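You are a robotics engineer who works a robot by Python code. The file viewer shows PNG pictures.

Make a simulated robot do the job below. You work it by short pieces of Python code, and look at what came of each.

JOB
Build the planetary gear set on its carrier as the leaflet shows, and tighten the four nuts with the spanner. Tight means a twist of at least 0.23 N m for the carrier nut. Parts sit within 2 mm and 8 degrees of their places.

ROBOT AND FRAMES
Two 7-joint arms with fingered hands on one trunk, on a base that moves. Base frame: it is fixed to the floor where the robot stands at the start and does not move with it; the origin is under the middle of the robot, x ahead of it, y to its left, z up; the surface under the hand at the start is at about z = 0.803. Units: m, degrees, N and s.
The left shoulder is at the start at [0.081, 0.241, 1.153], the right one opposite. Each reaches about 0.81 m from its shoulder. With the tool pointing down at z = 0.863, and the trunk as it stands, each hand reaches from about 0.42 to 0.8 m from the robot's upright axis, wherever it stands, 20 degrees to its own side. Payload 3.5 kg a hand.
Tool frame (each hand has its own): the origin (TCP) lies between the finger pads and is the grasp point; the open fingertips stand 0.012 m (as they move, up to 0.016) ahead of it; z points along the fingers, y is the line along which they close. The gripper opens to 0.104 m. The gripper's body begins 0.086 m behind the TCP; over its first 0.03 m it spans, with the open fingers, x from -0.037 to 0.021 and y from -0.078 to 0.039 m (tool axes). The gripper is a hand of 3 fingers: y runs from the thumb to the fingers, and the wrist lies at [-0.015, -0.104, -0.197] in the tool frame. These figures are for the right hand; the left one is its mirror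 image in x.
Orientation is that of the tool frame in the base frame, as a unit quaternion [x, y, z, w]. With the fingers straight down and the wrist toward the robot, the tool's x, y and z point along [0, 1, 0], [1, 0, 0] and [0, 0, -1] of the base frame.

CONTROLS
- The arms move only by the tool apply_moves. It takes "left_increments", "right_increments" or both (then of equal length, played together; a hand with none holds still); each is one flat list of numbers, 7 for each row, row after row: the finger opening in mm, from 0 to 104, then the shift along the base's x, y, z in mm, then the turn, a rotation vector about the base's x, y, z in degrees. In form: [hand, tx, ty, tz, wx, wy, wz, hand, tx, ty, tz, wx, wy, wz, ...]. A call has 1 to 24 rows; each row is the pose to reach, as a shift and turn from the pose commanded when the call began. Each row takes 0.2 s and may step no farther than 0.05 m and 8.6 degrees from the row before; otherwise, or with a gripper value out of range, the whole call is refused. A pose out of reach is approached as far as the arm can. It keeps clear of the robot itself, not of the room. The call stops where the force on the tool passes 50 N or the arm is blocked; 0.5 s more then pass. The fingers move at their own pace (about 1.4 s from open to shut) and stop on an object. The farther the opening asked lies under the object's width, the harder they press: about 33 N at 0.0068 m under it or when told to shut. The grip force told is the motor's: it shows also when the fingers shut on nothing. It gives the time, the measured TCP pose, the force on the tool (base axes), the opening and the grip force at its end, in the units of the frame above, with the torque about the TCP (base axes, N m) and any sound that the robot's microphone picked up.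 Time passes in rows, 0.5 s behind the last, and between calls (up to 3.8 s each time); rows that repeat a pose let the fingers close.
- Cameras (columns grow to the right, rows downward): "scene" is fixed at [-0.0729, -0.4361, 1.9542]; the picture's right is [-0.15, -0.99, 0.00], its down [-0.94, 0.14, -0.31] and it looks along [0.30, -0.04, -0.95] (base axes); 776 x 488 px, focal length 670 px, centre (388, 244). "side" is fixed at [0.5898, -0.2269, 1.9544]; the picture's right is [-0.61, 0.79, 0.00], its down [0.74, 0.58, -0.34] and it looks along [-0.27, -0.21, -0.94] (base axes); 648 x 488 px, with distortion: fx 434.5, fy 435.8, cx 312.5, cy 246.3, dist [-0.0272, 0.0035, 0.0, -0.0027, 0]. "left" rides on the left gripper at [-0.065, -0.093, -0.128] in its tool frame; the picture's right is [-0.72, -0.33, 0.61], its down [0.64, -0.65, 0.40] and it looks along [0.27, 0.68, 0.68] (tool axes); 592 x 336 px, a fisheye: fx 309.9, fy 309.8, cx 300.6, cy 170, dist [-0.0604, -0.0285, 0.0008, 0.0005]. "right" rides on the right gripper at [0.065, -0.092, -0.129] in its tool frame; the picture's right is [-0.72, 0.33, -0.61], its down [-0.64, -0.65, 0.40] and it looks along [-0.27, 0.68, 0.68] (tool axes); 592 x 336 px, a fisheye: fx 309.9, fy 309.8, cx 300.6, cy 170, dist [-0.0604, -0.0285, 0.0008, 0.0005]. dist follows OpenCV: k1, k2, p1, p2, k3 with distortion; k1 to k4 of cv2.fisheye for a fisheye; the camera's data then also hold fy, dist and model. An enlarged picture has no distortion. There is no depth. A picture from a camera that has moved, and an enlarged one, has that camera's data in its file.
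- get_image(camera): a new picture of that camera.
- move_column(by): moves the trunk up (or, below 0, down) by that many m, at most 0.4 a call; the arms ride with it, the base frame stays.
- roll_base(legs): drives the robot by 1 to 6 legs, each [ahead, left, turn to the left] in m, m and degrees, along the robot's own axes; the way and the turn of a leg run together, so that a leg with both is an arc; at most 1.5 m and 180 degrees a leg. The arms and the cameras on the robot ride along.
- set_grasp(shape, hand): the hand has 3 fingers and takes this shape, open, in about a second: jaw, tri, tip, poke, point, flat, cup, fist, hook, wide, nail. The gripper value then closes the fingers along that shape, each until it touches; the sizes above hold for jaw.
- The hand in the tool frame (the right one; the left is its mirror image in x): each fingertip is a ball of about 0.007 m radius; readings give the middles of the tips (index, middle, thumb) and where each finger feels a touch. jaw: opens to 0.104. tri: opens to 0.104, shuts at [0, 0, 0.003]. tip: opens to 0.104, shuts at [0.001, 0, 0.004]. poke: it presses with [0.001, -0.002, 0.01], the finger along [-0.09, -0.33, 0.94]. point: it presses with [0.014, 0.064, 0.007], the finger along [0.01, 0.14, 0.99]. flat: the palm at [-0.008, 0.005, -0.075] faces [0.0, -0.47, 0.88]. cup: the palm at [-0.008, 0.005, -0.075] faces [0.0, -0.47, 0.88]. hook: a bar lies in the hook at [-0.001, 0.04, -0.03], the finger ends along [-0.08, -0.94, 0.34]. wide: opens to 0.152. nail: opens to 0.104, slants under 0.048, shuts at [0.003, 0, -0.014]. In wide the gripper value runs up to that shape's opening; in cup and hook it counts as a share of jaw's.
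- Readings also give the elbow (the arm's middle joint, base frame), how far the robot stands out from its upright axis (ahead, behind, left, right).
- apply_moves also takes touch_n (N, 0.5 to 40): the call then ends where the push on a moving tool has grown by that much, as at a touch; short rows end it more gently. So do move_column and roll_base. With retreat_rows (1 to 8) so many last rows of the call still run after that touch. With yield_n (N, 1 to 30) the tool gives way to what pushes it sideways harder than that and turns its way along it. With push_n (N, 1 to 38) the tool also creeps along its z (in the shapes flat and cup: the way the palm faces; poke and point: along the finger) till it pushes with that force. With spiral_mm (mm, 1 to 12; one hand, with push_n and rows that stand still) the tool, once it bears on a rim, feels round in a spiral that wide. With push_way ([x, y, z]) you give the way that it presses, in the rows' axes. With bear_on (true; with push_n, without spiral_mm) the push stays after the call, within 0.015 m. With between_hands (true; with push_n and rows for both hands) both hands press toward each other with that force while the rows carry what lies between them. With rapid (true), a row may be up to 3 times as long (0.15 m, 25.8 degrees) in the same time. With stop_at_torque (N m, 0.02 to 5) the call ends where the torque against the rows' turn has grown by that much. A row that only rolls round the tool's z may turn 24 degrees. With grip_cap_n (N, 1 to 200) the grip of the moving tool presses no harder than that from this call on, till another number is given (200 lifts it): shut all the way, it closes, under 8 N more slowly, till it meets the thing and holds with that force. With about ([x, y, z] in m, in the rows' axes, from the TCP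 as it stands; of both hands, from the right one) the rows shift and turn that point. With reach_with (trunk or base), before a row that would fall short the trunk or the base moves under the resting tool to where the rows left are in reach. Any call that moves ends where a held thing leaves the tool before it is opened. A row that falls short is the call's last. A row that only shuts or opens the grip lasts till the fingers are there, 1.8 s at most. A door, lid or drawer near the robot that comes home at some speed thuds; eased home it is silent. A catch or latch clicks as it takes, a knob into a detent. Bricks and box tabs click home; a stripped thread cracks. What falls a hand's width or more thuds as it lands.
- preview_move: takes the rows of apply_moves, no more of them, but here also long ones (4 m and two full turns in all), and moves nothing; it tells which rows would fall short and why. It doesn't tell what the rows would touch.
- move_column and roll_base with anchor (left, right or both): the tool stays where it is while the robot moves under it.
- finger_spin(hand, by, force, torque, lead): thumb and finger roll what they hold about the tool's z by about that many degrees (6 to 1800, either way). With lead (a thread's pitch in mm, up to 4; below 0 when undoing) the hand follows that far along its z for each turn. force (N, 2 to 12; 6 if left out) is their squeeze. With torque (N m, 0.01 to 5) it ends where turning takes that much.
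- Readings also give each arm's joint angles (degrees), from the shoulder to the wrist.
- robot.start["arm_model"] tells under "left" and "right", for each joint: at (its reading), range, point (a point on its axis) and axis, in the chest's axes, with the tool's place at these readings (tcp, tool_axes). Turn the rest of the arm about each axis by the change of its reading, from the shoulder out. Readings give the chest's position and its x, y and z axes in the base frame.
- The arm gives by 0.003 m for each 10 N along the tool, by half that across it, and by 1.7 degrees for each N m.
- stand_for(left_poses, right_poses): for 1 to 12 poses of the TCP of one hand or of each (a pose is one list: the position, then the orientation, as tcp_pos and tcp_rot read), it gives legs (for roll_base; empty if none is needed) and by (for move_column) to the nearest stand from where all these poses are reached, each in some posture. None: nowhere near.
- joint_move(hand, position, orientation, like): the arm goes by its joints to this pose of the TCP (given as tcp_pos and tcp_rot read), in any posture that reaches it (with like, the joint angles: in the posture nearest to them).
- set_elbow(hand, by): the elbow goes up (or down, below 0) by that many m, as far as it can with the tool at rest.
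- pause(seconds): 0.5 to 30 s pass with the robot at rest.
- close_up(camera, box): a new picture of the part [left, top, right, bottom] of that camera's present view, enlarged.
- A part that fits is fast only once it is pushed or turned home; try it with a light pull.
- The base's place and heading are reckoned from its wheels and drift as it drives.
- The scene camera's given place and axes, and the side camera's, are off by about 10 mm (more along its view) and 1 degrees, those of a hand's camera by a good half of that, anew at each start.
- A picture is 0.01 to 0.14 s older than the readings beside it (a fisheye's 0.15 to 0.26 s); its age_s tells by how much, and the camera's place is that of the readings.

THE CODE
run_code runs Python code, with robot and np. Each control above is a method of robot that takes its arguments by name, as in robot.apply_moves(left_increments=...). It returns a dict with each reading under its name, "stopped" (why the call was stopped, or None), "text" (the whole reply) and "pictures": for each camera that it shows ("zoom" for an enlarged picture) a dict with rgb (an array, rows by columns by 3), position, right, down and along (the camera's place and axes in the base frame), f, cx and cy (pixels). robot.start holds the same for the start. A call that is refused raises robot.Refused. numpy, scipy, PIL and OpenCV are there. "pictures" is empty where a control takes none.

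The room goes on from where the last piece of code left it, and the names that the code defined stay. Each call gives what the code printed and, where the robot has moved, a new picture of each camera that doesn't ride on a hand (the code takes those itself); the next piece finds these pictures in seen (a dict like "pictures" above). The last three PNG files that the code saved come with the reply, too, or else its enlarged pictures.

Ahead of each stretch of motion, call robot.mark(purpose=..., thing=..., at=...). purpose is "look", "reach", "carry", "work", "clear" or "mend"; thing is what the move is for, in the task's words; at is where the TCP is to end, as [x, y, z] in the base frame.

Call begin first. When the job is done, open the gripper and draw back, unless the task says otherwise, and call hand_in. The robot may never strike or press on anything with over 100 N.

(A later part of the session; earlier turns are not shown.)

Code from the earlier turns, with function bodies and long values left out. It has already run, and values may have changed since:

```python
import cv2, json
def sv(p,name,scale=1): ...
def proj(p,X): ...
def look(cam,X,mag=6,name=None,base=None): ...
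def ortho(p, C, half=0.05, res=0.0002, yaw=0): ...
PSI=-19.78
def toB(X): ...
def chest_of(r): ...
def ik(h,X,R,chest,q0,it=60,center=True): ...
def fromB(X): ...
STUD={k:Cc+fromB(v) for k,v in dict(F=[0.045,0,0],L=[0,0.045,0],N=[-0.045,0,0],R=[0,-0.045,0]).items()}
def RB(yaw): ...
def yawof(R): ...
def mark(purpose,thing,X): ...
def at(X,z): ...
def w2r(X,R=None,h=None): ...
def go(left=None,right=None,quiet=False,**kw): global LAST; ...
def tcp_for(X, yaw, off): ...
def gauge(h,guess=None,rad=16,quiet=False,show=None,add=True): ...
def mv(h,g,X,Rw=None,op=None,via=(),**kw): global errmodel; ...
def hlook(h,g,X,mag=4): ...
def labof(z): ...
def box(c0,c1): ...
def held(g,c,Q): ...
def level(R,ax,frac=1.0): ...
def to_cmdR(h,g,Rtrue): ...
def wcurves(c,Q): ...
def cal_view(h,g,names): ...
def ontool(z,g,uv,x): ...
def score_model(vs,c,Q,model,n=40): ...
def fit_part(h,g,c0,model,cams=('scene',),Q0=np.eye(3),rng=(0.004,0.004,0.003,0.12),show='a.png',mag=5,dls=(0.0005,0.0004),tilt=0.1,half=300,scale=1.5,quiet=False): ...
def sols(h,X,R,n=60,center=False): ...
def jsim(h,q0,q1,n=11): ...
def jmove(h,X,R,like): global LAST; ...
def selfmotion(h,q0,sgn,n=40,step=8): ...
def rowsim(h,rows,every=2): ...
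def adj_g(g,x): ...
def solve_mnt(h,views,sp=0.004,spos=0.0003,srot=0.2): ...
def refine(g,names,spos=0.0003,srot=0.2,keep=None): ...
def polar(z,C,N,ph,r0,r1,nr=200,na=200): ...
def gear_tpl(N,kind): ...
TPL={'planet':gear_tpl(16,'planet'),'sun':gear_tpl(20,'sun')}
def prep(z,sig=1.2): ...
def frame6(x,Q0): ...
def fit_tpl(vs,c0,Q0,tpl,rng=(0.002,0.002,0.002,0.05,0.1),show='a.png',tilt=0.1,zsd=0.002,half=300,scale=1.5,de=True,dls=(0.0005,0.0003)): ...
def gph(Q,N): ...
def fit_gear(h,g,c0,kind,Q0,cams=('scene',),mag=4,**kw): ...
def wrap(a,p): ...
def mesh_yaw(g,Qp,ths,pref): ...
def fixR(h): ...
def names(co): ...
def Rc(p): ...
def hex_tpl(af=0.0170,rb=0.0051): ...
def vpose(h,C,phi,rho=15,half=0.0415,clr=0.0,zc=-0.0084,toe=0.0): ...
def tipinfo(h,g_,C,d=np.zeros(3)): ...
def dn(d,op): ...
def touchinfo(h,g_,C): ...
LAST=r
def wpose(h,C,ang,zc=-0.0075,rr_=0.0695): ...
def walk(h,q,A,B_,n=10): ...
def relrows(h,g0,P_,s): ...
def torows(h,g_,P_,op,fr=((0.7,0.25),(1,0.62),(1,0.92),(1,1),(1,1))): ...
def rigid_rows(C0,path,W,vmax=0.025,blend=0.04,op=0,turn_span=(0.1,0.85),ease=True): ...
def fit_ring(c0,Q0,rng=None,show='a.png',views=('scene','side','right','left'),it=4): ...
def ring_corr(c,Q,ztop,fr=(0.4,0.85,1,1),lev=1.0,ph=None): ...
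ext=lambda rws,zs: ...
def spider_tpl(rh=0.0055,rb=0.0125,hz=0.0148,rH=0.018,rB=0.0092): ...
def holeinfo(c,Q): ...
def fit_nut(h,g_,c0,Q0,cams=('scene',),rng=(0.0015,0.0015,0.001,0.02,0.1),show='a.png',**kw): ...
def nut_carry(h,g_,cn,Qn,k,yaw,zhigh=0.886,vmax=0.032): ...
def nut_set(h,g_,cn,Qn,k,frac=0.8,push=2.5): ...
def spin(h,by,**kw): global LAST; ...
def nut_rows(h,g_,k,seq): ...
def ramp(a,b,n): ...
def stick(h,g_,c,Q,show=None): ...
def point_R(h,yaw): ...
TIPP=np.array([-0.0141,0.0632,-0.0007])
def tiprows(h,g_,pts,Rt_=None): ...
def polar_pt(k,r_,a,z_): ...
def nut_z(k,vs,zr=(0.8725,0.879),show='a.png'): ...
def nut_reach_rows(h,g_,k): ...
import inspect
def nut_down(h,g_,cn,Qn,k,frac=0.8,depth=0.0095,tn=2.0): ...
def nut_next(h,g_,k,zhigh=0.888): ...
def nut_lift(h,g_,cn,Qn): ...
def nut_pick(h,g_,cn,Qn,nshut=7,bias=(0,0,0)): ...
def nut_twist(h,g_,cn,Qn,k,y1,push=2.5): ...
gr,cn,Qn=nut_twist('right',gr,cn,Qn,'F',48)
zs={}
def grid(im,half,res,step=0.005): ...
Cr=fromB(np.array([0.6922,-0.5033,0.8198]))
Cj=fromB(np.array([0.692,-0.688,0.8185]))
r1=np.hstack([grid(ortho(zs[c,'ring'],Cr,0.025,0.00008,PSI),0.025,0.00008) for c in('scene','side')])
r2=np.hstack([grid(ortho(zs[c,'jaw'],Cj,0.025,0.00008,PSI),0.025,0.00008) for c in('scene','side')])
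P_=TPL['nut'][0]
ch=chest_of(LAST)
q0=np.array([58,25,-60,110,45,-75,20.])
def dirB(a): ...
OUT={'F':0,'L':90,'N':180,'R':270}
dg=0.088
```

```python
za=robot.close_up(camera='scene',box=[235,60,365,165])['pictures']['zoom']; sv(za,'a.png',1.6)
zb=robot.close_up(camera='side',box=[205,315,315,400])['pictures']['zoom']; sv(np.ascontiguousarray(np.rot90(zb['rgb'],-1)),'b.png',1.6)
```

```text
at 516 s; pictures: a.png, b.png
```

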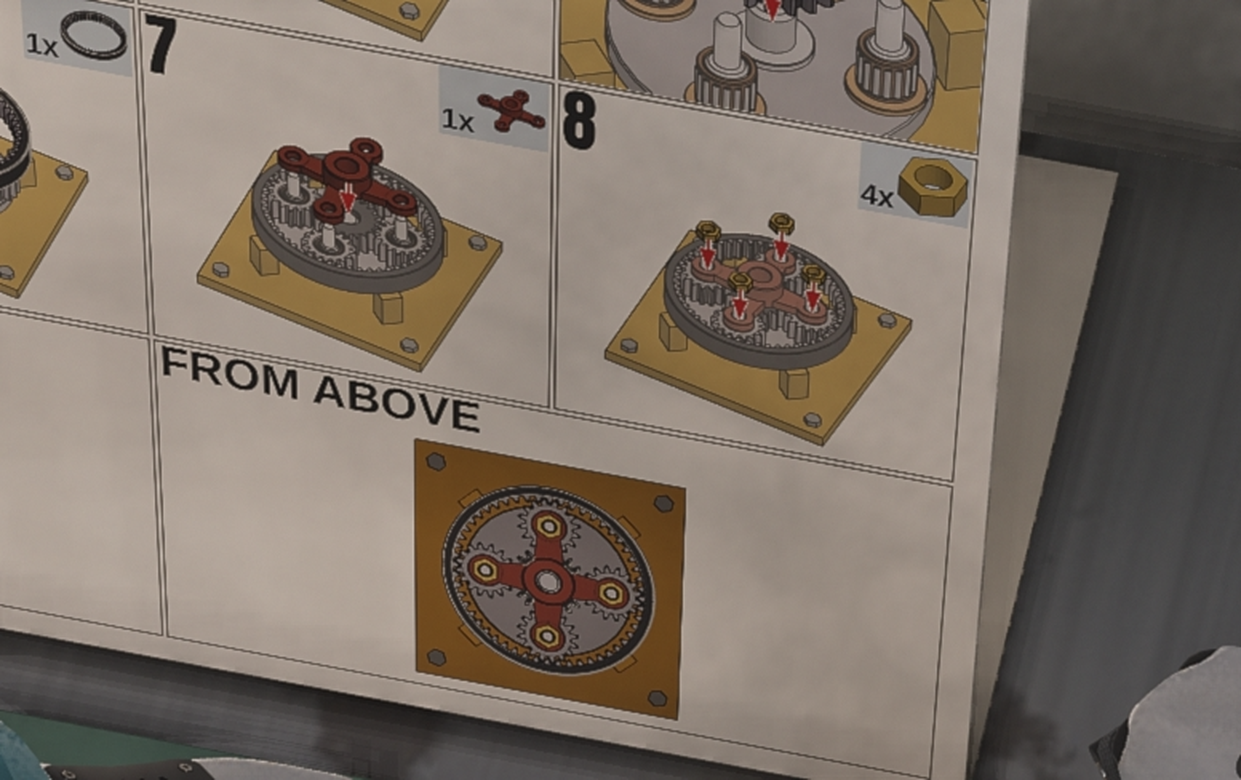

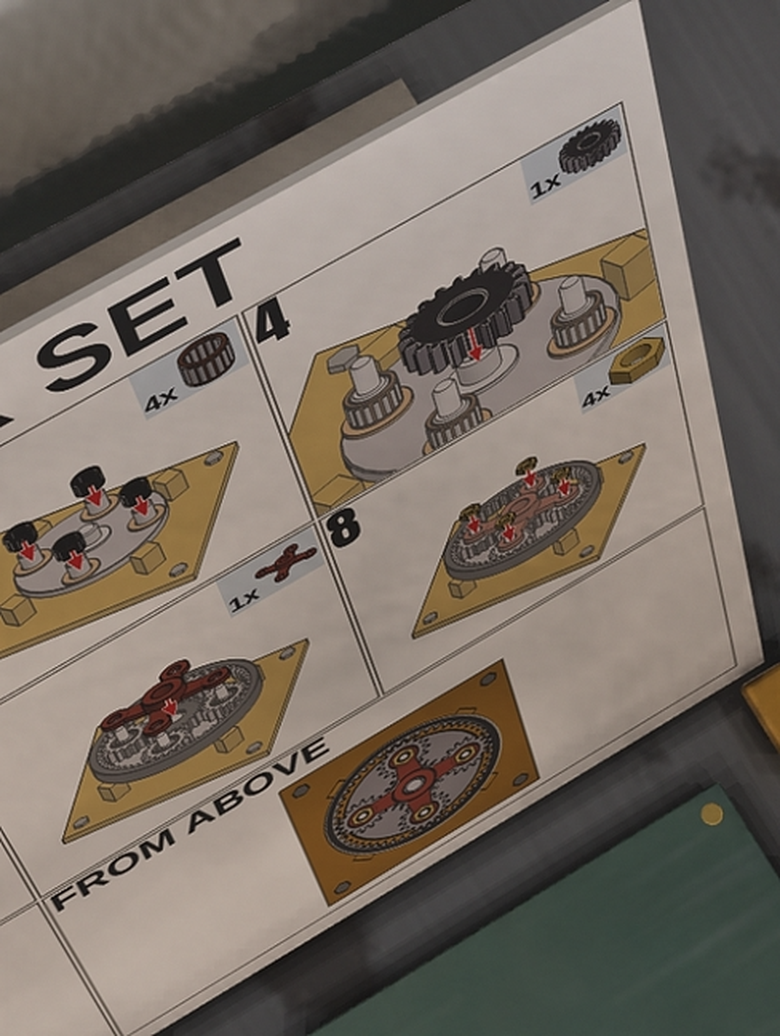

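```python
gl=gauge('left')
print('left yaw',yawof(gl['Rt']), 'tip',np.round(toB(gl['tcp']+gl['Rt']@TIPP)*1e3,1))
XS=fromB(np.array([0.691,-0.607,0.862])); Rcm=to_cmdR('right',gr,RB(0))
rr=mv('right',gr,XS,Rcm,27,via=[(at(gr['tcp'],0.892),None,27,0.012),(at(XS*0.7+gr['tcp']*0.3,0.892),None if False else to_cmdR('right',gr,RB(12)),27,0.06)],vmax=0.04); rr[:,0]=27
rr=np.vstack([[[27,0,0,0,0,0,0],[27,0,0,2,0,0,0]],rr])
print(np.round(np.c_[rr[:,0],[toB(gr['tcp']*1e3+r_[1:4]) for r_ in rr],rr[:,6]],1)); rowsim('right',rr,3)
E=polar_pt('N',0.021,150,0.887); XL=tcp_for(E,gl['Rt'],TIPP)
rl=mv('left',gl,XL,None,0,via=[(at(XL*0.85+gl['tcp']*0.15,XL[2]+0.015),None,0,0.03)],vmax=0.035)
rl=np.vstack([np.zeros((5,7)),rl]); 
print(np.round(np.c_[rl[:,0],[toB(gl['tcp']*1e3+r_[1:4]) for r_ in rl],rl[:,6]],1)); rowsim('left',rl,3)
for k in 'NRF':
    print(k); rowsim('left',tiprows('left',gl,[polar_pt(k,0.012,0,0.874)]))
```

```text
gauge {'scene': 4, 'side': 4} rms px 0.18 TRUE [ 443.04 -138.9   914.24] yaw -45.03 | -read [ 1.4 -4.3 -3.6] -fk [ 1.7 -4.2 -4.5] -cmd [ 1.6 -4.1 -2.5]
left yaw -45.03277422157788 tip [ 477.3 -193.2  905.8]
[[  27.   544.9 -347.8  861.1    0. ]
 [  27.   544.9 -347.8  863.1    0. ]
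 [  27.   544.8 -347.8  878.8    0. ]
 [  27.   558.  -371.1  892.    -4.6]
 [  27.   577.5 -405.4  892.   -11.4]
 [  27.   596.9 -439.6  892.   -18.2]
 [  27.   616.4 -473.9  892.   -25. ]
 [  27.   635.8 -508.2  890.7  -31.7]
 [  27.   655.  -542.1  885.3  -37.8]
 [  27.   673.7 -575.2  874.8  -43.1]
 [  27.   685.6 -596.3  866.7  -46.3]
 [  27.   691.1 -606.1  862.9  -47.8]
 [  27.   692.4 -608.4  862.   -48.2]]
   [ 61  16 -57  94  44 -70  13] [ 0.33 -0.66  0.98] 0.0
   [ 64  18 -54  96  45 -75  17] [ 0.34 -0.67  1.  ] 0.0
   [ 64  25 -49  91  41 -77  25] [ 0.33 -0.71  1.01] 0.0
   [ 65  28 -46  78  36 -73  29] [ 0.33 -0.72  1.02] 0.0
   [ 66  28 -45  71  35 -70  29] [ 0.33 -0.72  1.02] 0.0
[[   0.   443.  -138.9  914.2    0. ]
 [   0.   443.  -138.9  914.2    0. ]
 [   0.   443.  -138.9  914.2    0. ]
 [   0.   443.  -138.9  914.2    0. ]
 [   0.   443.  -138.9  914.2    0. ]
 [   0.   439.4 -151.3  913.8    0. ]
 [   0.   432.  -176.   913.     0. ]
 [   0.   423.9 -203.5  912.1    0. ]
 [   0.   415.7 -231.   911.2    0. ]
 [   0.   407.6 -258.3  908.3    0. ]
 [   0.   402.7 -274.6  901.1    0. ]
 [   0.   400.7 -281.5  896.3    0. ]
 [   0.   400.2 -283.1  895.2    0. ]]
   [ 96  66 -91 125  78 -59  15] [0.22 0.15 1.14] 0.0
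   [ 96  66 -91 125  78 -59  15] [0.22 0.15 1.14] 0.0
   [ 96  61 -92 128  73 -61  24] [0.25 0.13 1.14] 0.0
   [ 95  46 -92 131  63 -66  44] [0.3  0.08 1.13] 0.0
   [ 93  41 -93 131  59 -68  49] [0.32 0.06 1.13] 0.0
N
   [ 92  38 -94 123  60 -65  45] [0.33 0.05 1.12] 0.0
R
   [ 93  27 -94 109  63 -63  41] [ 0.36 -0.    1.12] 0.0
F
   [ 93  32 -93 101  70 -59  28] [0.35 0.02 1.12] 0.0
at 516 s; pictures: 2022_zoom.png, 2023_zoom.png
```

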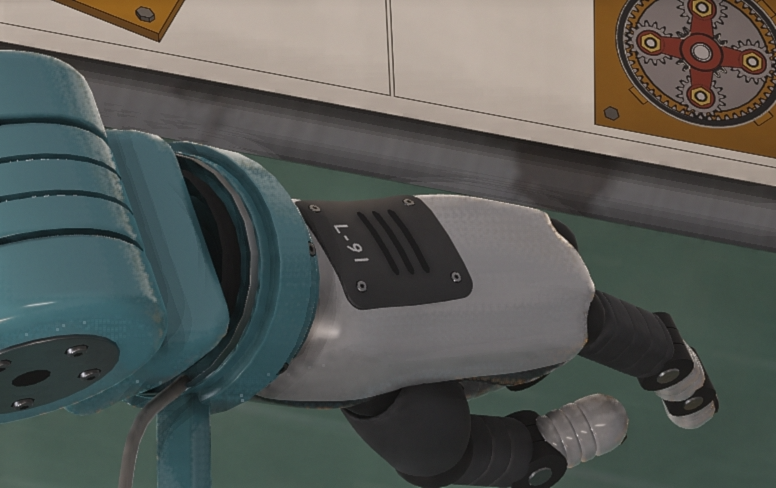

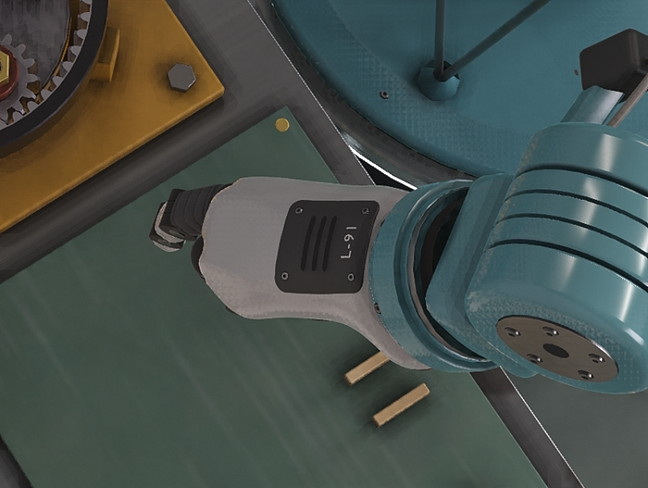

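```python
mark('reach','nut',XL)
go(left=rl,right=rr)
gl=gauge('left'); gr=gauge('right')
print('tip',np.round(toB(gl['tcp']+gl['Rt']@TIPP)*1e3,1),np.round(toB(E)*1e3,1))
NZ={}
for k in 'FR': NZ[k]=nut_z(k,[look('scene',STUD[k]),look('side',STUD[k])],show=f'{k}.png')
```

```text
read-cmd [-0.1  0.1  1. ]
  read-cmd [ 0.5 -2.   0.9]
left t=519.4 B=[ 400.3 -282.8  895.2] yaw=-44.9 tilt=[6.  5.6] F=[ 0.5 -0.2 -0.1] T=[0.02 0.02 0.01] open=96.0 gf=0.0 q=[94.2, 41.3, -94.3, 130.8, 60.0, -66.9, 48.8]
right t=519.4 B=[ 691.4 -608.7  863.2] yaw=-0.0 tilt=[0.  0.7] F=[-0.2  0.   0.2] T=[-0.02  0.02  0.  ] open=26.8 gf=0.0 q=[66.0, 27.2, -43.3, 69.4, 35.1, -70.3, 26.8]
  > left joints allow a turn about the tool's z of: [210.0, -120.0]
  > right joints allow a turn about the tool's z of: [70.0, -60.0]
 gauge {'scene': 4, 'side': 4} rms px 0.25 TRUE [ 400.14 -282.81  894.79] yaw -44.97 | -read [ 1.6 -3.9 -3.9] -fk [ 1.3 -3.4 -4.4] -cmd [ 1.5 -3.8 -2.9]
 gauge {'scene': 0, 'side': 4} rms px 0.24 TRUE [ 692.1  -608.16  862.91] yaw 0.02 | -read [ 0.4 -5.1 -3.9] -fk [-0.5 -6.1 -3.8] -cmd [ 0.9 -7.  -3. ]
tip [ 434.5 -337.1  886.4] [ 434.5 -336.8  887. ]
 nut F: top 877.1 gap 3.7 phase -11 score 12.0 [[1.0, 1.0], [1.0, 1.0]]
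 nut R: top 878.3 gap 4.9 phase -12 score 12.0 [[1.0, 1.0], [1.0, 1.0]]
at 519 s; pictures: scene, side, F.png, R.png
```

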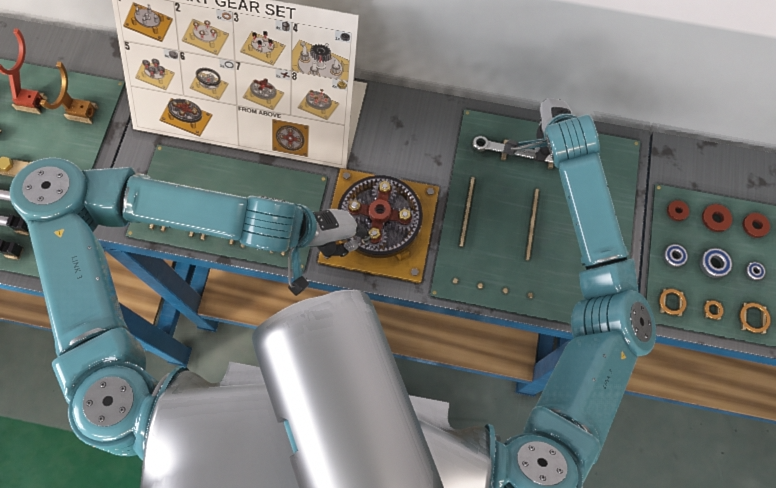

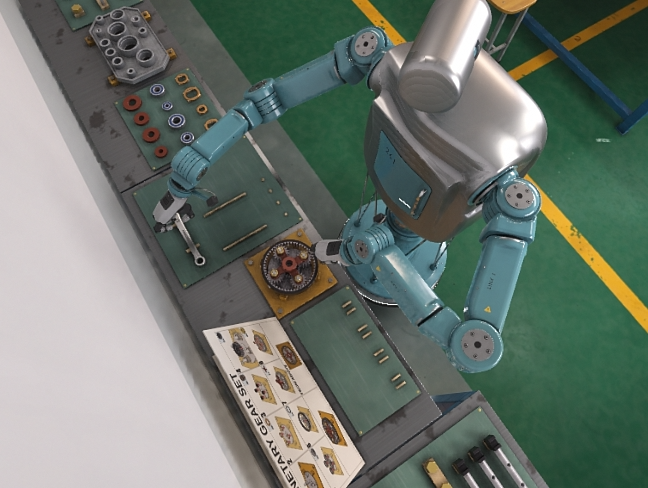

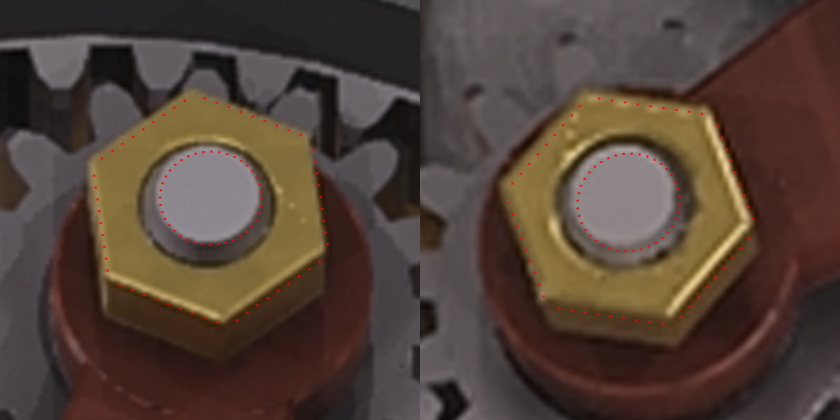

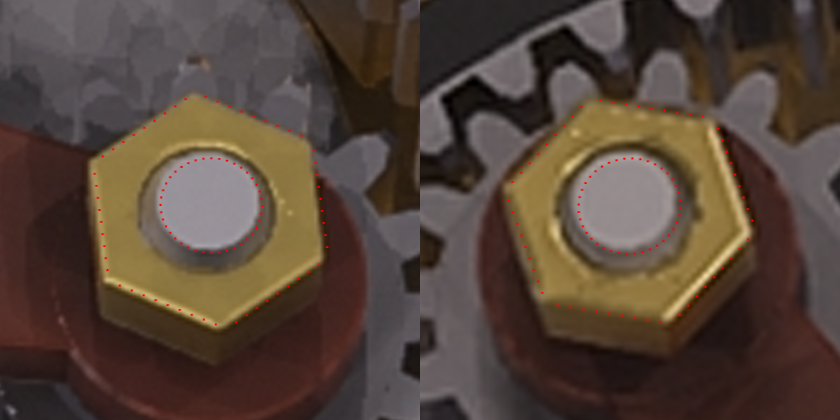

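```python
def circle_pts(k,a0,n,r_=0.012,z_=0.874,da=-36): return [polar_pt(k,r_,a0+da*(i+1),z_) for i in range(n)]
def run_circle(k,g_,a0,n,entry=True,z_=0.874,r_=0.012):
    pts=([polar_pt(k,0.021,a0,0.879),polar_pt(k,0.019,a0-12,z_),polar_pt(k,0.015,a0-36,z_)] if entry else [])
    a=a0-36 if entry else a0
    m=n-len(pts); pts+=circle_pts(k,a,m,r_,z_); rows=tiprows('left',g_,pts)
    mark('work','nut',g_['tcp']+rows[-1,1:4]/1e3); go(left=rows)
    g2=dict(g_); g2['tcp']=tcp_for(pts[-1],g_['Rt'],TIPP)
    return g2,a-36*m
gl2,aN=run_circle('N',gl,150,24)
print(aN%360)
_=nut_z('N',[look('scene',STUD['N']),look('side',STUD['N'])])
```

```text
read-cmd [-0.5  1.9 -1. ]
left t=524.7 B=[ 420.6 -279.5  880.8] yaw=-45.1 tilt=[6.  5.5] F=[-0.8  2.5  0. ] T=[-0.02  0.   -0.01] open=96.0 gf=0.1 q=[93.4, 41.1, -95.6, 126.0, 60.0, -63.6, 45.0]
  > left_touch: [[-0.0163, 0.065, 0.0], -, -]
  > left joints allow a turn about the tool's z of: [200.0, -130.0]
78
 nut N: top 876.9 gap 3.5 phase 27 score 9.3 [[1.0, 1.0], [-1.0, 0.0]]
at 525 s; pictures: scene, side, a.png
```

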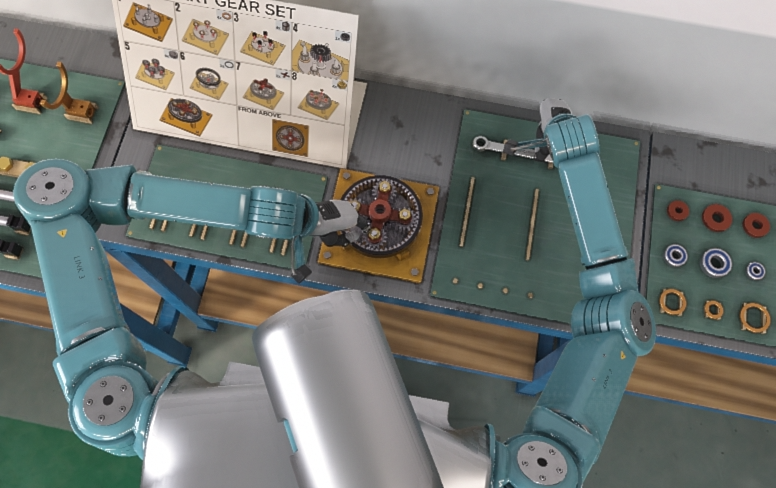

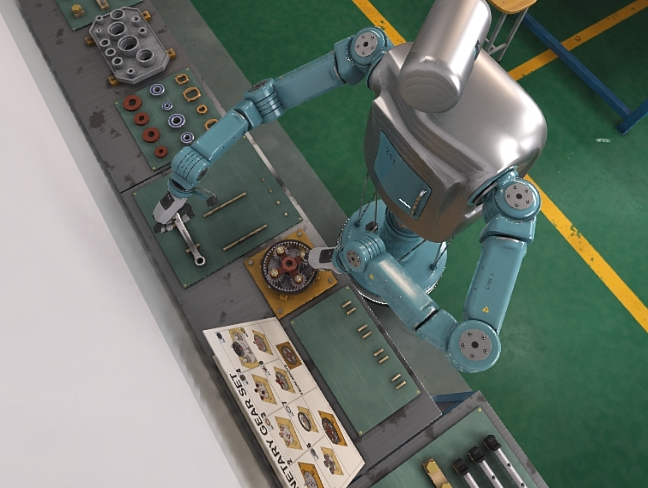

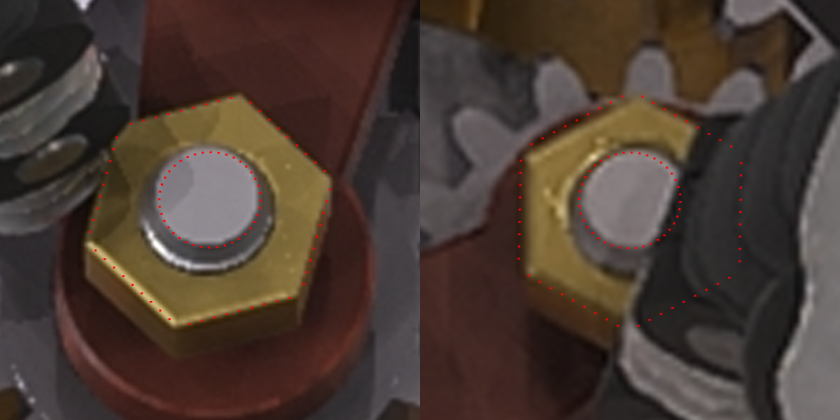

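```python
gl2,aN=run_circle('N',gl2,aN,24,entry=False,z_=0.8738)
print(aN%360)
_=nut_z('N',[look('scene',STUD['N']),look('side',STUD['N'])])
_=nut_z('N',[look('scene',STUD['N'])],show=None)
```

```text
read-cmd [ 0.3 -0.  -0.8]
left t=530.4 B=[ 423.8 -304.1  880.8] yaw=-45.0 tilt=[6.  5.5] F=[ 0.4 -2.1 -0.4] T=[-0.02 -0.02  0.  ] open=0.0 gf=0.1 q=[92.3, 36.0, -94.7, 123.3, 58.9, -65.3, 47.2]
  > left_touch: [[-0.0122, 0.0592, -0.0005], -, -]
  > left joints allow a turn about the tool's z of: [200.0, -130.0]
294
 nut N: top 873.9 gap 0.5 phase -25 score 5.0 [[1.0, -1.5], [0.0, 0.0]]
 nut N: top 872.9 gap -0.5 phase -23 score 2.9 [[1.0, -1.5]]
at 530 s; pictures: scene, side, a.png
```

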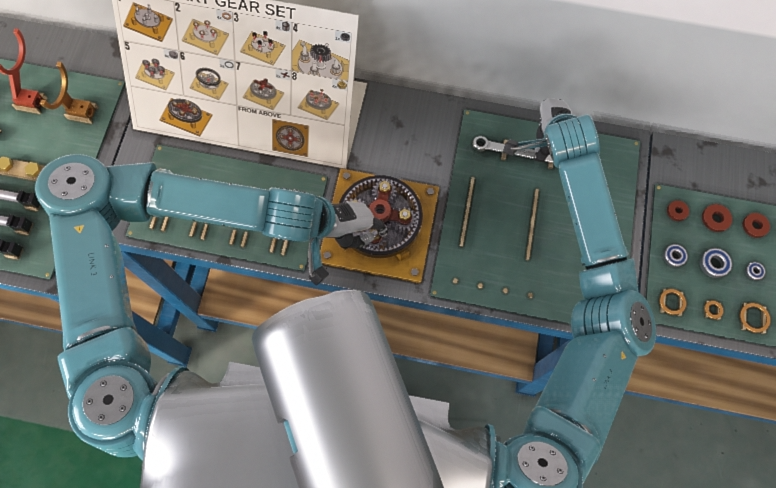

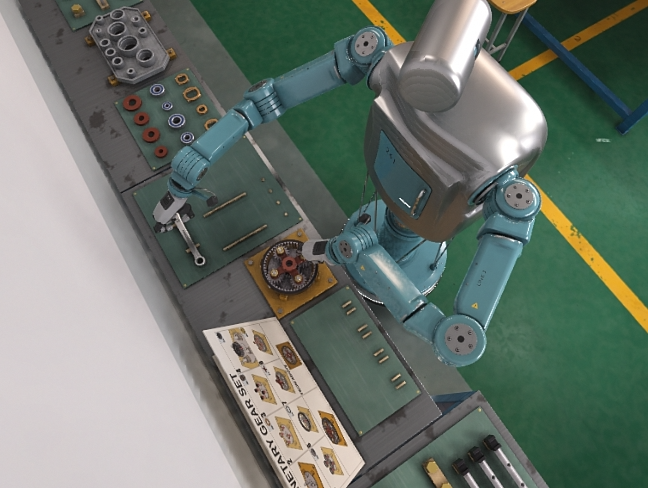

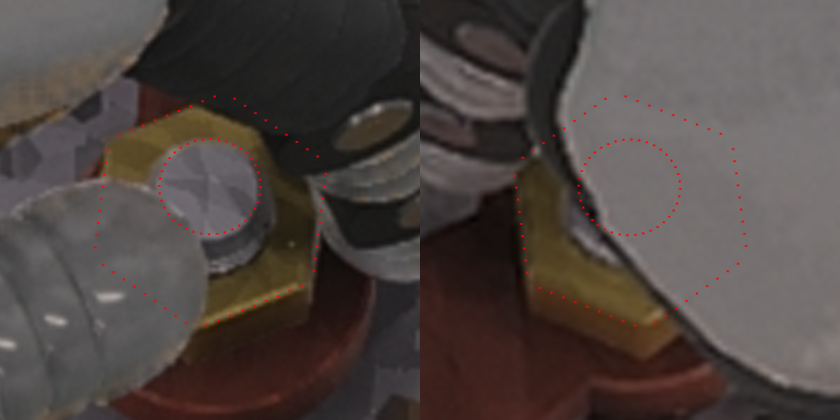

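```python
src=inspect.getsource(nut_z).replace("def nut_z(k,vs,zr=(0.8725,0.879),show='a.png'):","def nut_z2(k,vs,zr=(0.8725,0.879),show='a.png',fix=(1.0,1.0)):").replace("SH.append(np.array(b[1:]) if b[0]>1.5 else np.zeros(2))","SH.append(np.array(fix) if z['cam'] in('scene','side') else np.array(b[1:]))")
exec(src)
gl=gauge('left')
_=nut_z2('N',[look('scene',STUD['N'])],show='b.png')
zh=hlook('left',gl,STUD['N'],6); sv(zh,'c.png',1.5)
_=nut_z2('N',[zh],show='a.png')
```

```text
gauge {'scene': 3, 'side': 4} rms px 0.26 TRUE [ 423.92 -304.49  880.35] yaw -44.98 | -read [ 1.7 -4.3 -3.9] -fk [ 0.2 -3.2 -4.2] -cmd [ 2.  -4.3 -4.7]
 nut N: top 874.9 gap 1.5 phase -23 score 3.0 [[1.0, 1.0]]
 nut N: top 875.9 gap 2.5 phase -22 score 1.6 [[-10.5, -3.5]]
at 530 s; pictures: b.png, c.png, a.png
```

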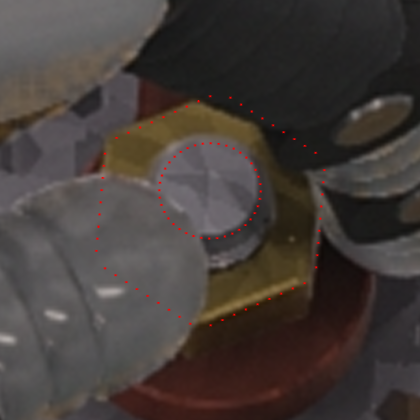

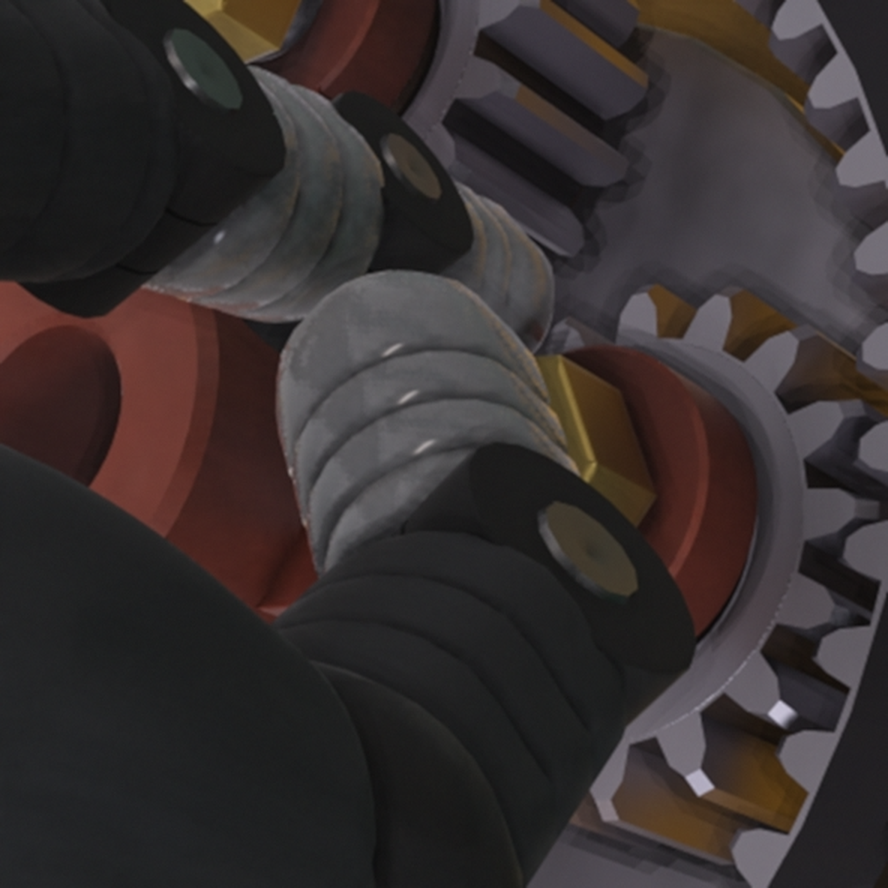

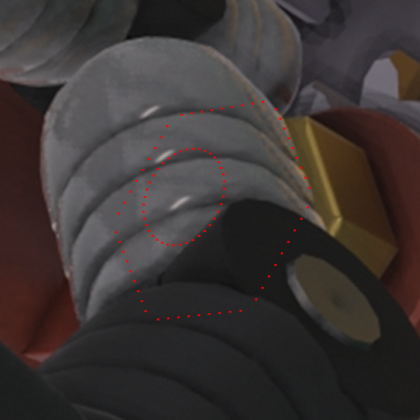

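```python
gl2,aN=run_circle('N',gl2,aN,16,entry=False,z_=0.8735,r_=0.0115)
print(aN%360)
_=nut_z2('N',[look('scene',STUD['N']),look('side',STUD['N'])])
_=nut_z2('N',[look('scene',STUD['N'])],show=None)
```

```text
read-cmd [-1.1  0.2  0.9]
left t=534.1 B=[ 419.9 -281.7  882.1] yaw=-45.1 tilt=[6.1 5.5] F=[-1.7  2.9 -0.1] T=[-0.03 -0.01 -0.04] open=96.0 gf=0.0 q=[93.5, 40.7, -95.7, 125.8, 60.0, -63.7, 45.3]
  > left_touch: [[-0.0153, 0.0633, -0.0002], -, -]
  > left joints allow a turn about the tool's z of: [200.0, -130.0]
78
 nut N: top 872.7 gap -0.7 phase -5 score 8.5 [[1.0, 1.0], [1.0, 1.0]]
 nut N: top 872.7 gap -0.7 phase -5 score 5.5 [[1.0, 1.0]]
at 534 s; pictures: scene, side, a.png
```

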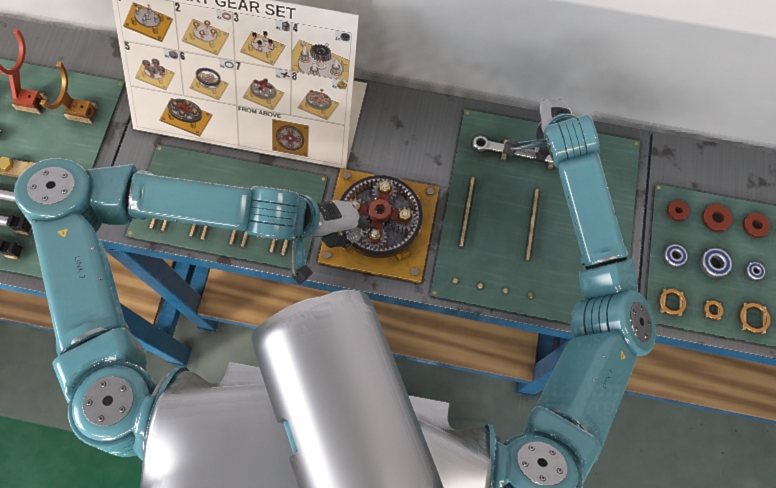

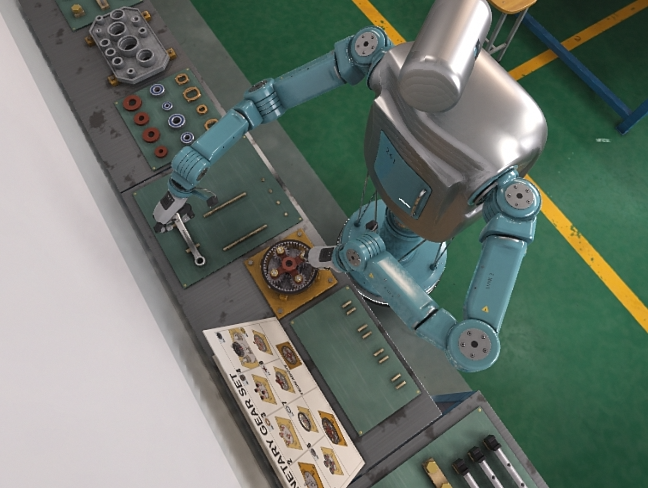

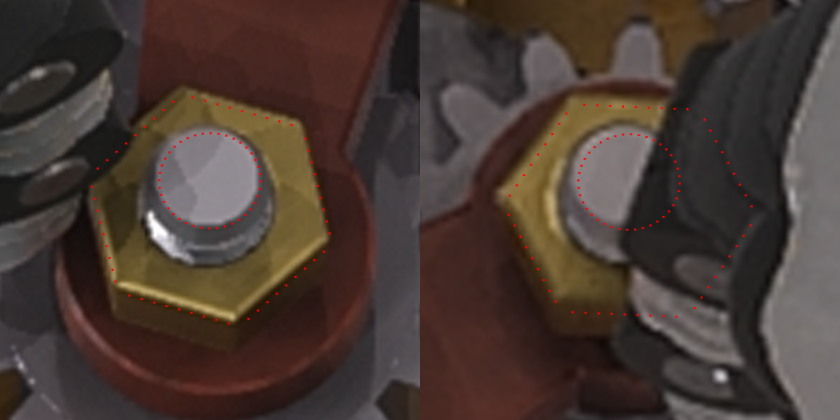

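```python
pts=circle_pts('N',78,4,0.0115,0.8735)+[polar_pt('N',0.018,-92,0.8742),polar_pt('R',0.033,162,0.8745),polar_pt('R',0.020,160,0.8742),polar_pt('R',0.0145,134,0.874)]
pts+=circle_pts('R',134,16,0.0115,0.874); aR=134-36*16
print(np.round([toB(p_)*1e3 for p_ in pts[3:9]],1))
rows=tiprows('left',gl2,pts); mark('work','nut',gl2['tcp']+rows[-1,1:4]/1e3); go(left=rows)
gl2=dict(gl2); gl2['tcp']=tcp_for(pts[-1],gl2['Rt'],TIPP)
g_=gauge('left'); print('true-nominal',np.round(toB(g_['tcp']-gl2['tcp'])*1e3,1),aR%360)
_=nut_z2('N',[look('scene',STUD['N']),look('side',STUD['N'])],show='b.png')
_=nut_z2('R',[look('scene',STUD['R']),look('side',STUD['R'])])
```

```text
[[ 457.4 -357.8  873.5]
 [ 452.1 -365.3  874.2]
 [ 466.2 -382.   874.5]
 [ 478.8 -385.4  874.2]
 [ 487.5 -381.8  874. ]
 [ 496.  -380.8  874. ]]
  read-cmd [ 1.5  0.5 -0.2]
left t=539.5 B=[ 466.6 -349.   881.5] yaw=-44.9 tilt=[6.  5.5] F=[ 0.6 -0.8  1.1] T=[ 0.   -0.04 -0.01] open=0.0 gf=0.1 q=[93.9, 25.8, -94.6, 109.7, 62.7, -63.3, 43.8]
  > left_touch: [[-0.0105, 0.0614, -0.001], -, -]
  > left joints allow a turn about the tool's z of: [140.0, -160.0]
 gauge {'scene': 3, 'side': 4} rms px 0.15 TRUE [ 465.85 -349.63  881.53] yaw -44.95 | -read [ 0.4 -4.6 -3.5] -fk [ 2.  -2.8 -5.7] -cmd [ 2.  -4.1 -3.7]
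true-nominal [ 1.  -0.3 -0.9] 278
 nut N: top 873.1 gap -0.3 phase 13 score 7.9 [[1.0, 1.0], [1.0, 1.0]]
 nut R: top 876.9 gap 3.5 phase 16 score 4.6 [[1.0, 1.0], [1.0, 1.0]]
at 539 s; pictures: scene, side, b.png, a.png
```

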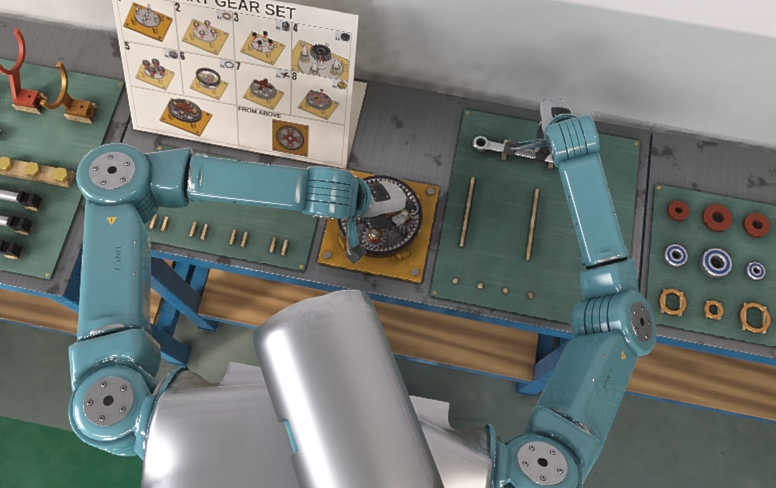

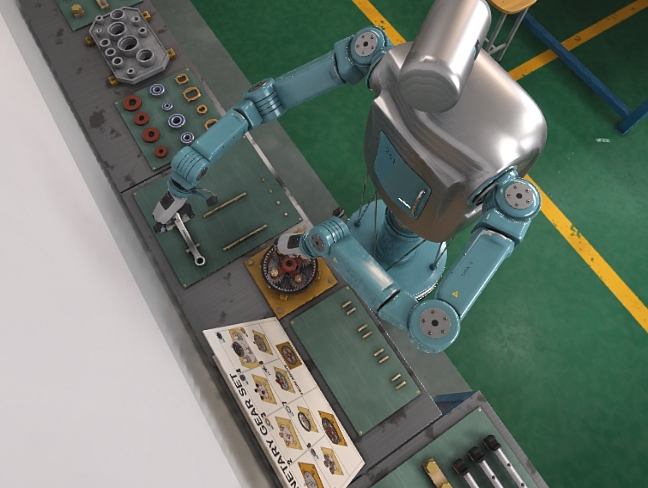

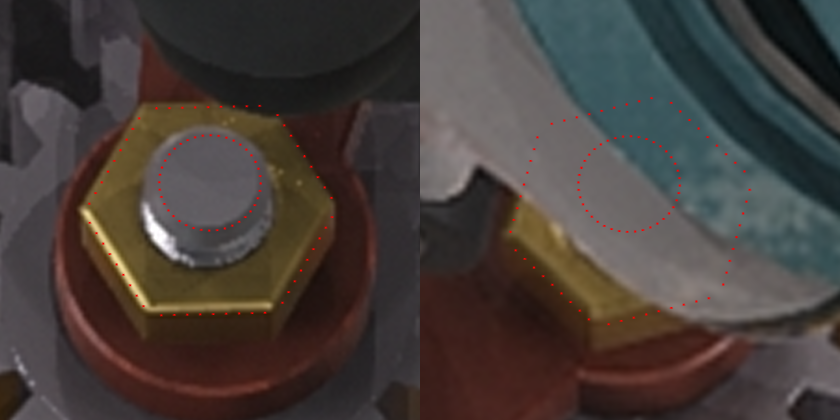

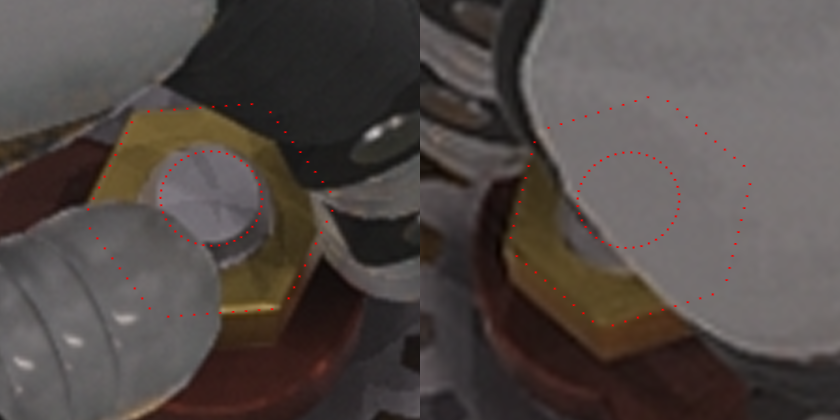

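```python
zN=look('scene',STUD['N'])
def crop(z,X,h=45,s=10):
    c=np.round(proj(z,X)[0]).astype(int); return cv2.resize(z['rgb'][c[1]-h:c[1]+h+10,c[0]-h:c[0]+h],None,fx=s,fy=s,interpolation=cv2.INTER_CUBIC)
sv(crop(zN,STUD['N']),'a.png')
print(np.round(toB(np.array(zN['position'])),3), zN['f']/np.linalg.norm(np.array(zN['position'])-STUD['N'])/1e3)
print(np.round(TPL['nut'][0][:10]*1e3,2))
```

```text
[ 0.072 -0.435  1.958] 3.5036459798590776
[[ 8.5  -4.    0.  ]
 [ 8.5  -3.    0.  ]
 [ 8.5  -2.    0.  ]
 [ 8.5  -1.    0.  ]
 [ 8.5   0.    0.  ]
 [ 8.5   1.    0.  ]
 [ 8.5   2.    0.  ]
 [ 8.5   3.    0.  ]
 [ 8.5   4.    0.  ]
 [ 7.71  5.36  0.  ]]
at 539 s; pictures: a.png
```

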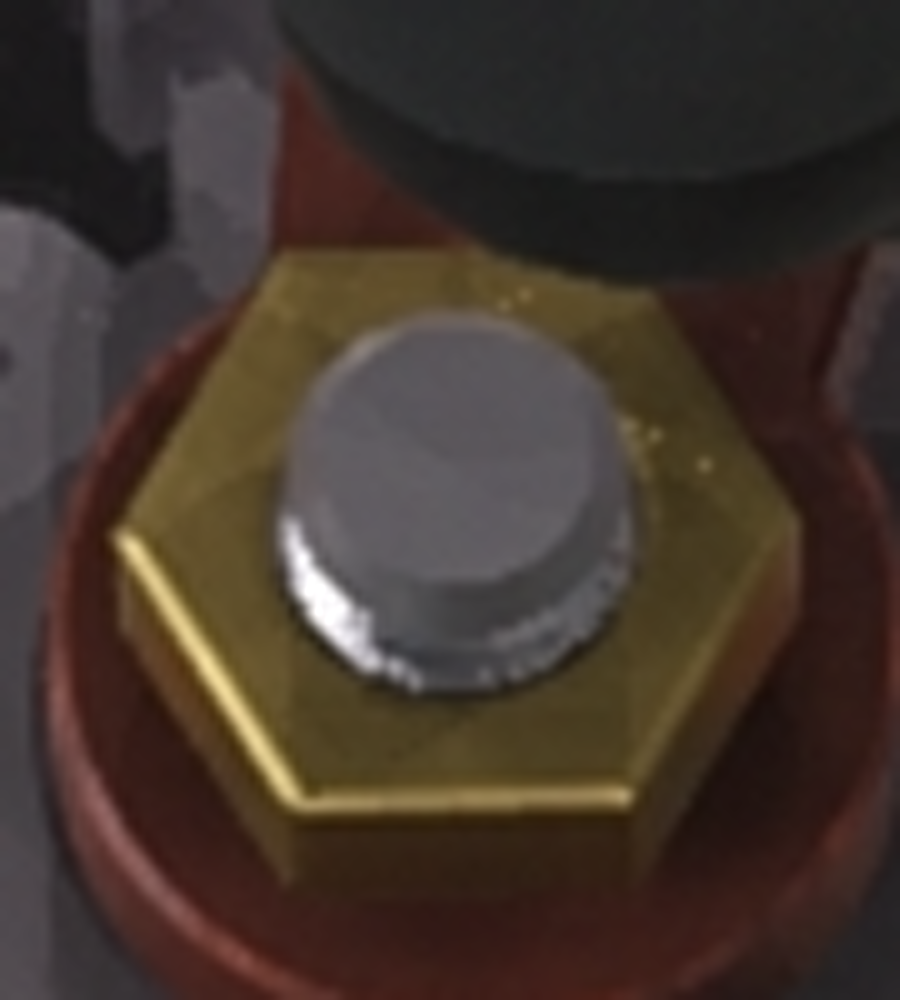

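```python
gl2['tcp']=(gl2['tcp']+g_['tcp'])/2
gl2,aR=run_circle('R',gl2,aR,24,entry=False,z_=0.8738,r_=0.0112)
print(aR%360)
_=nut_z2('R',[look('scene',STUD['R'])])
sv(crop(look('scene',STUD['R']),STUD['R']),'b.png')
```

```text
read-cmd [-2.6  0.1  0.8]
left t=544.8 B=[ 452.6 -329.7  882.7] yaw=-45.4 tilt=[6.  5.5] F=[-2.6  0.4  1.3] T=[-0.03  0.01 -0.11] open=96.0 gf=0.1 q=[94.0, 30.0, -95.1, 114.4, 62.3, -63.2, 44.1]
  > left_touch: [[-0.0095, 0.0656, 0.0001], -, -]
  > left joints allow a turn about the tool's z of: [180.0, -160.0]
134
 nut R: top 874.3 gap 0.9 phase -17 score 3.8 [[1.0, 1.0]]
at 545 s; pictures: scene, side, a.png, b.png
```

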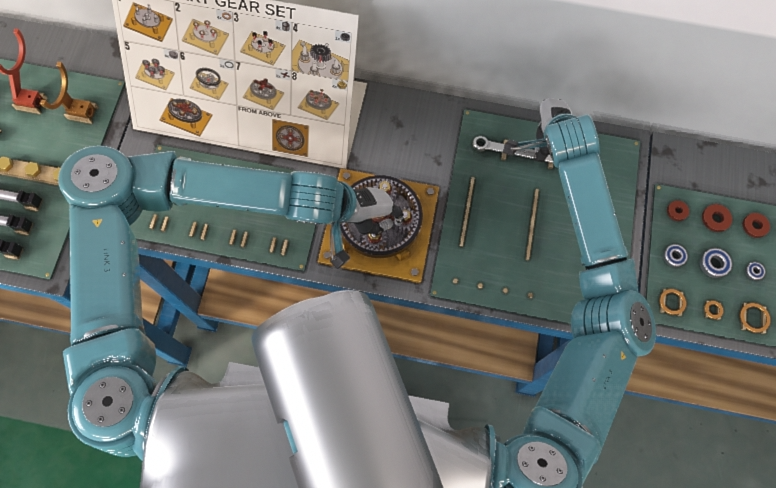

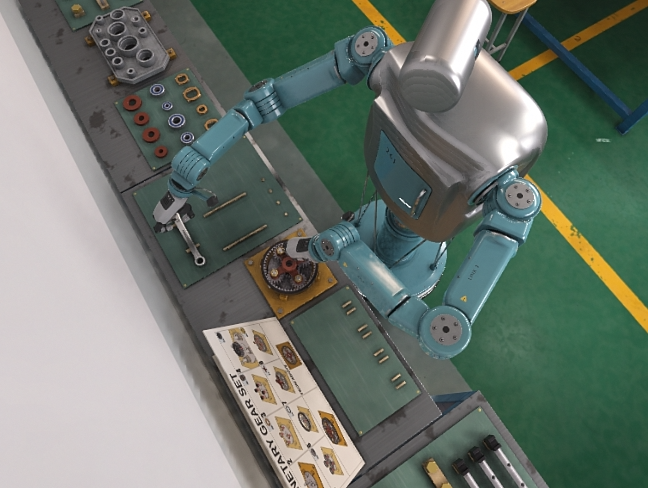

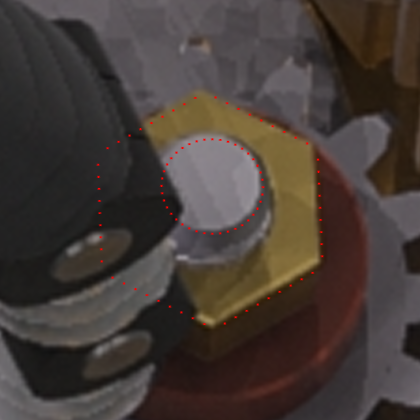

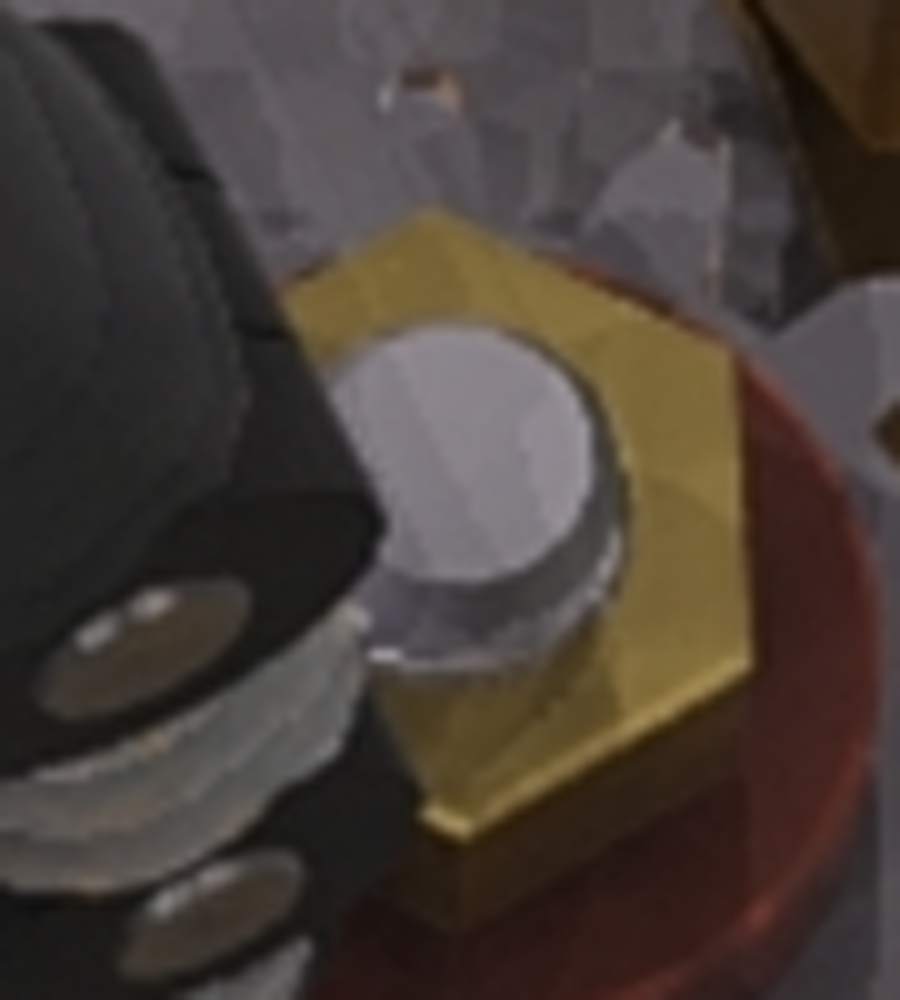

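```python
gl2,aR=run_circle('R',gl2,aR,11,entry=False,z_=0.8735,r_=0.0112)
print(aR%360)
_=nut_z2('R',[look('scene',STUD['R'])],zr=(0.8715,0.879),show=None)
sv(crop(look('scene',STUD['R']),STUD['R']),'b.png')
```

```text
read-cmd [-0.2  0.1 -0.8]
left t=547.7 B=[ 461.2 -326.8  880.8] yaw=-44.9 tilt=[6.1 5.6] F=[-0.2  1.8 -0.3] T=[-0.03 -0.    0.02] open=96.0 gf=0.1 q=[93.3, 30.4, -94.3, 113.1, 62.5, -63.2, 42.6]
  > left_touch: [[-0.0158, 0.0653, -0.0004], -, -]
  > left joints allow a turn about the tool's z of: [180.0, -150.0]
98
 nut R: top 875.7 gap 2.3 phase -30 score 5.5 [[1.0, 1.0]]
at 548 s; pictures: scene, side, b.png
```

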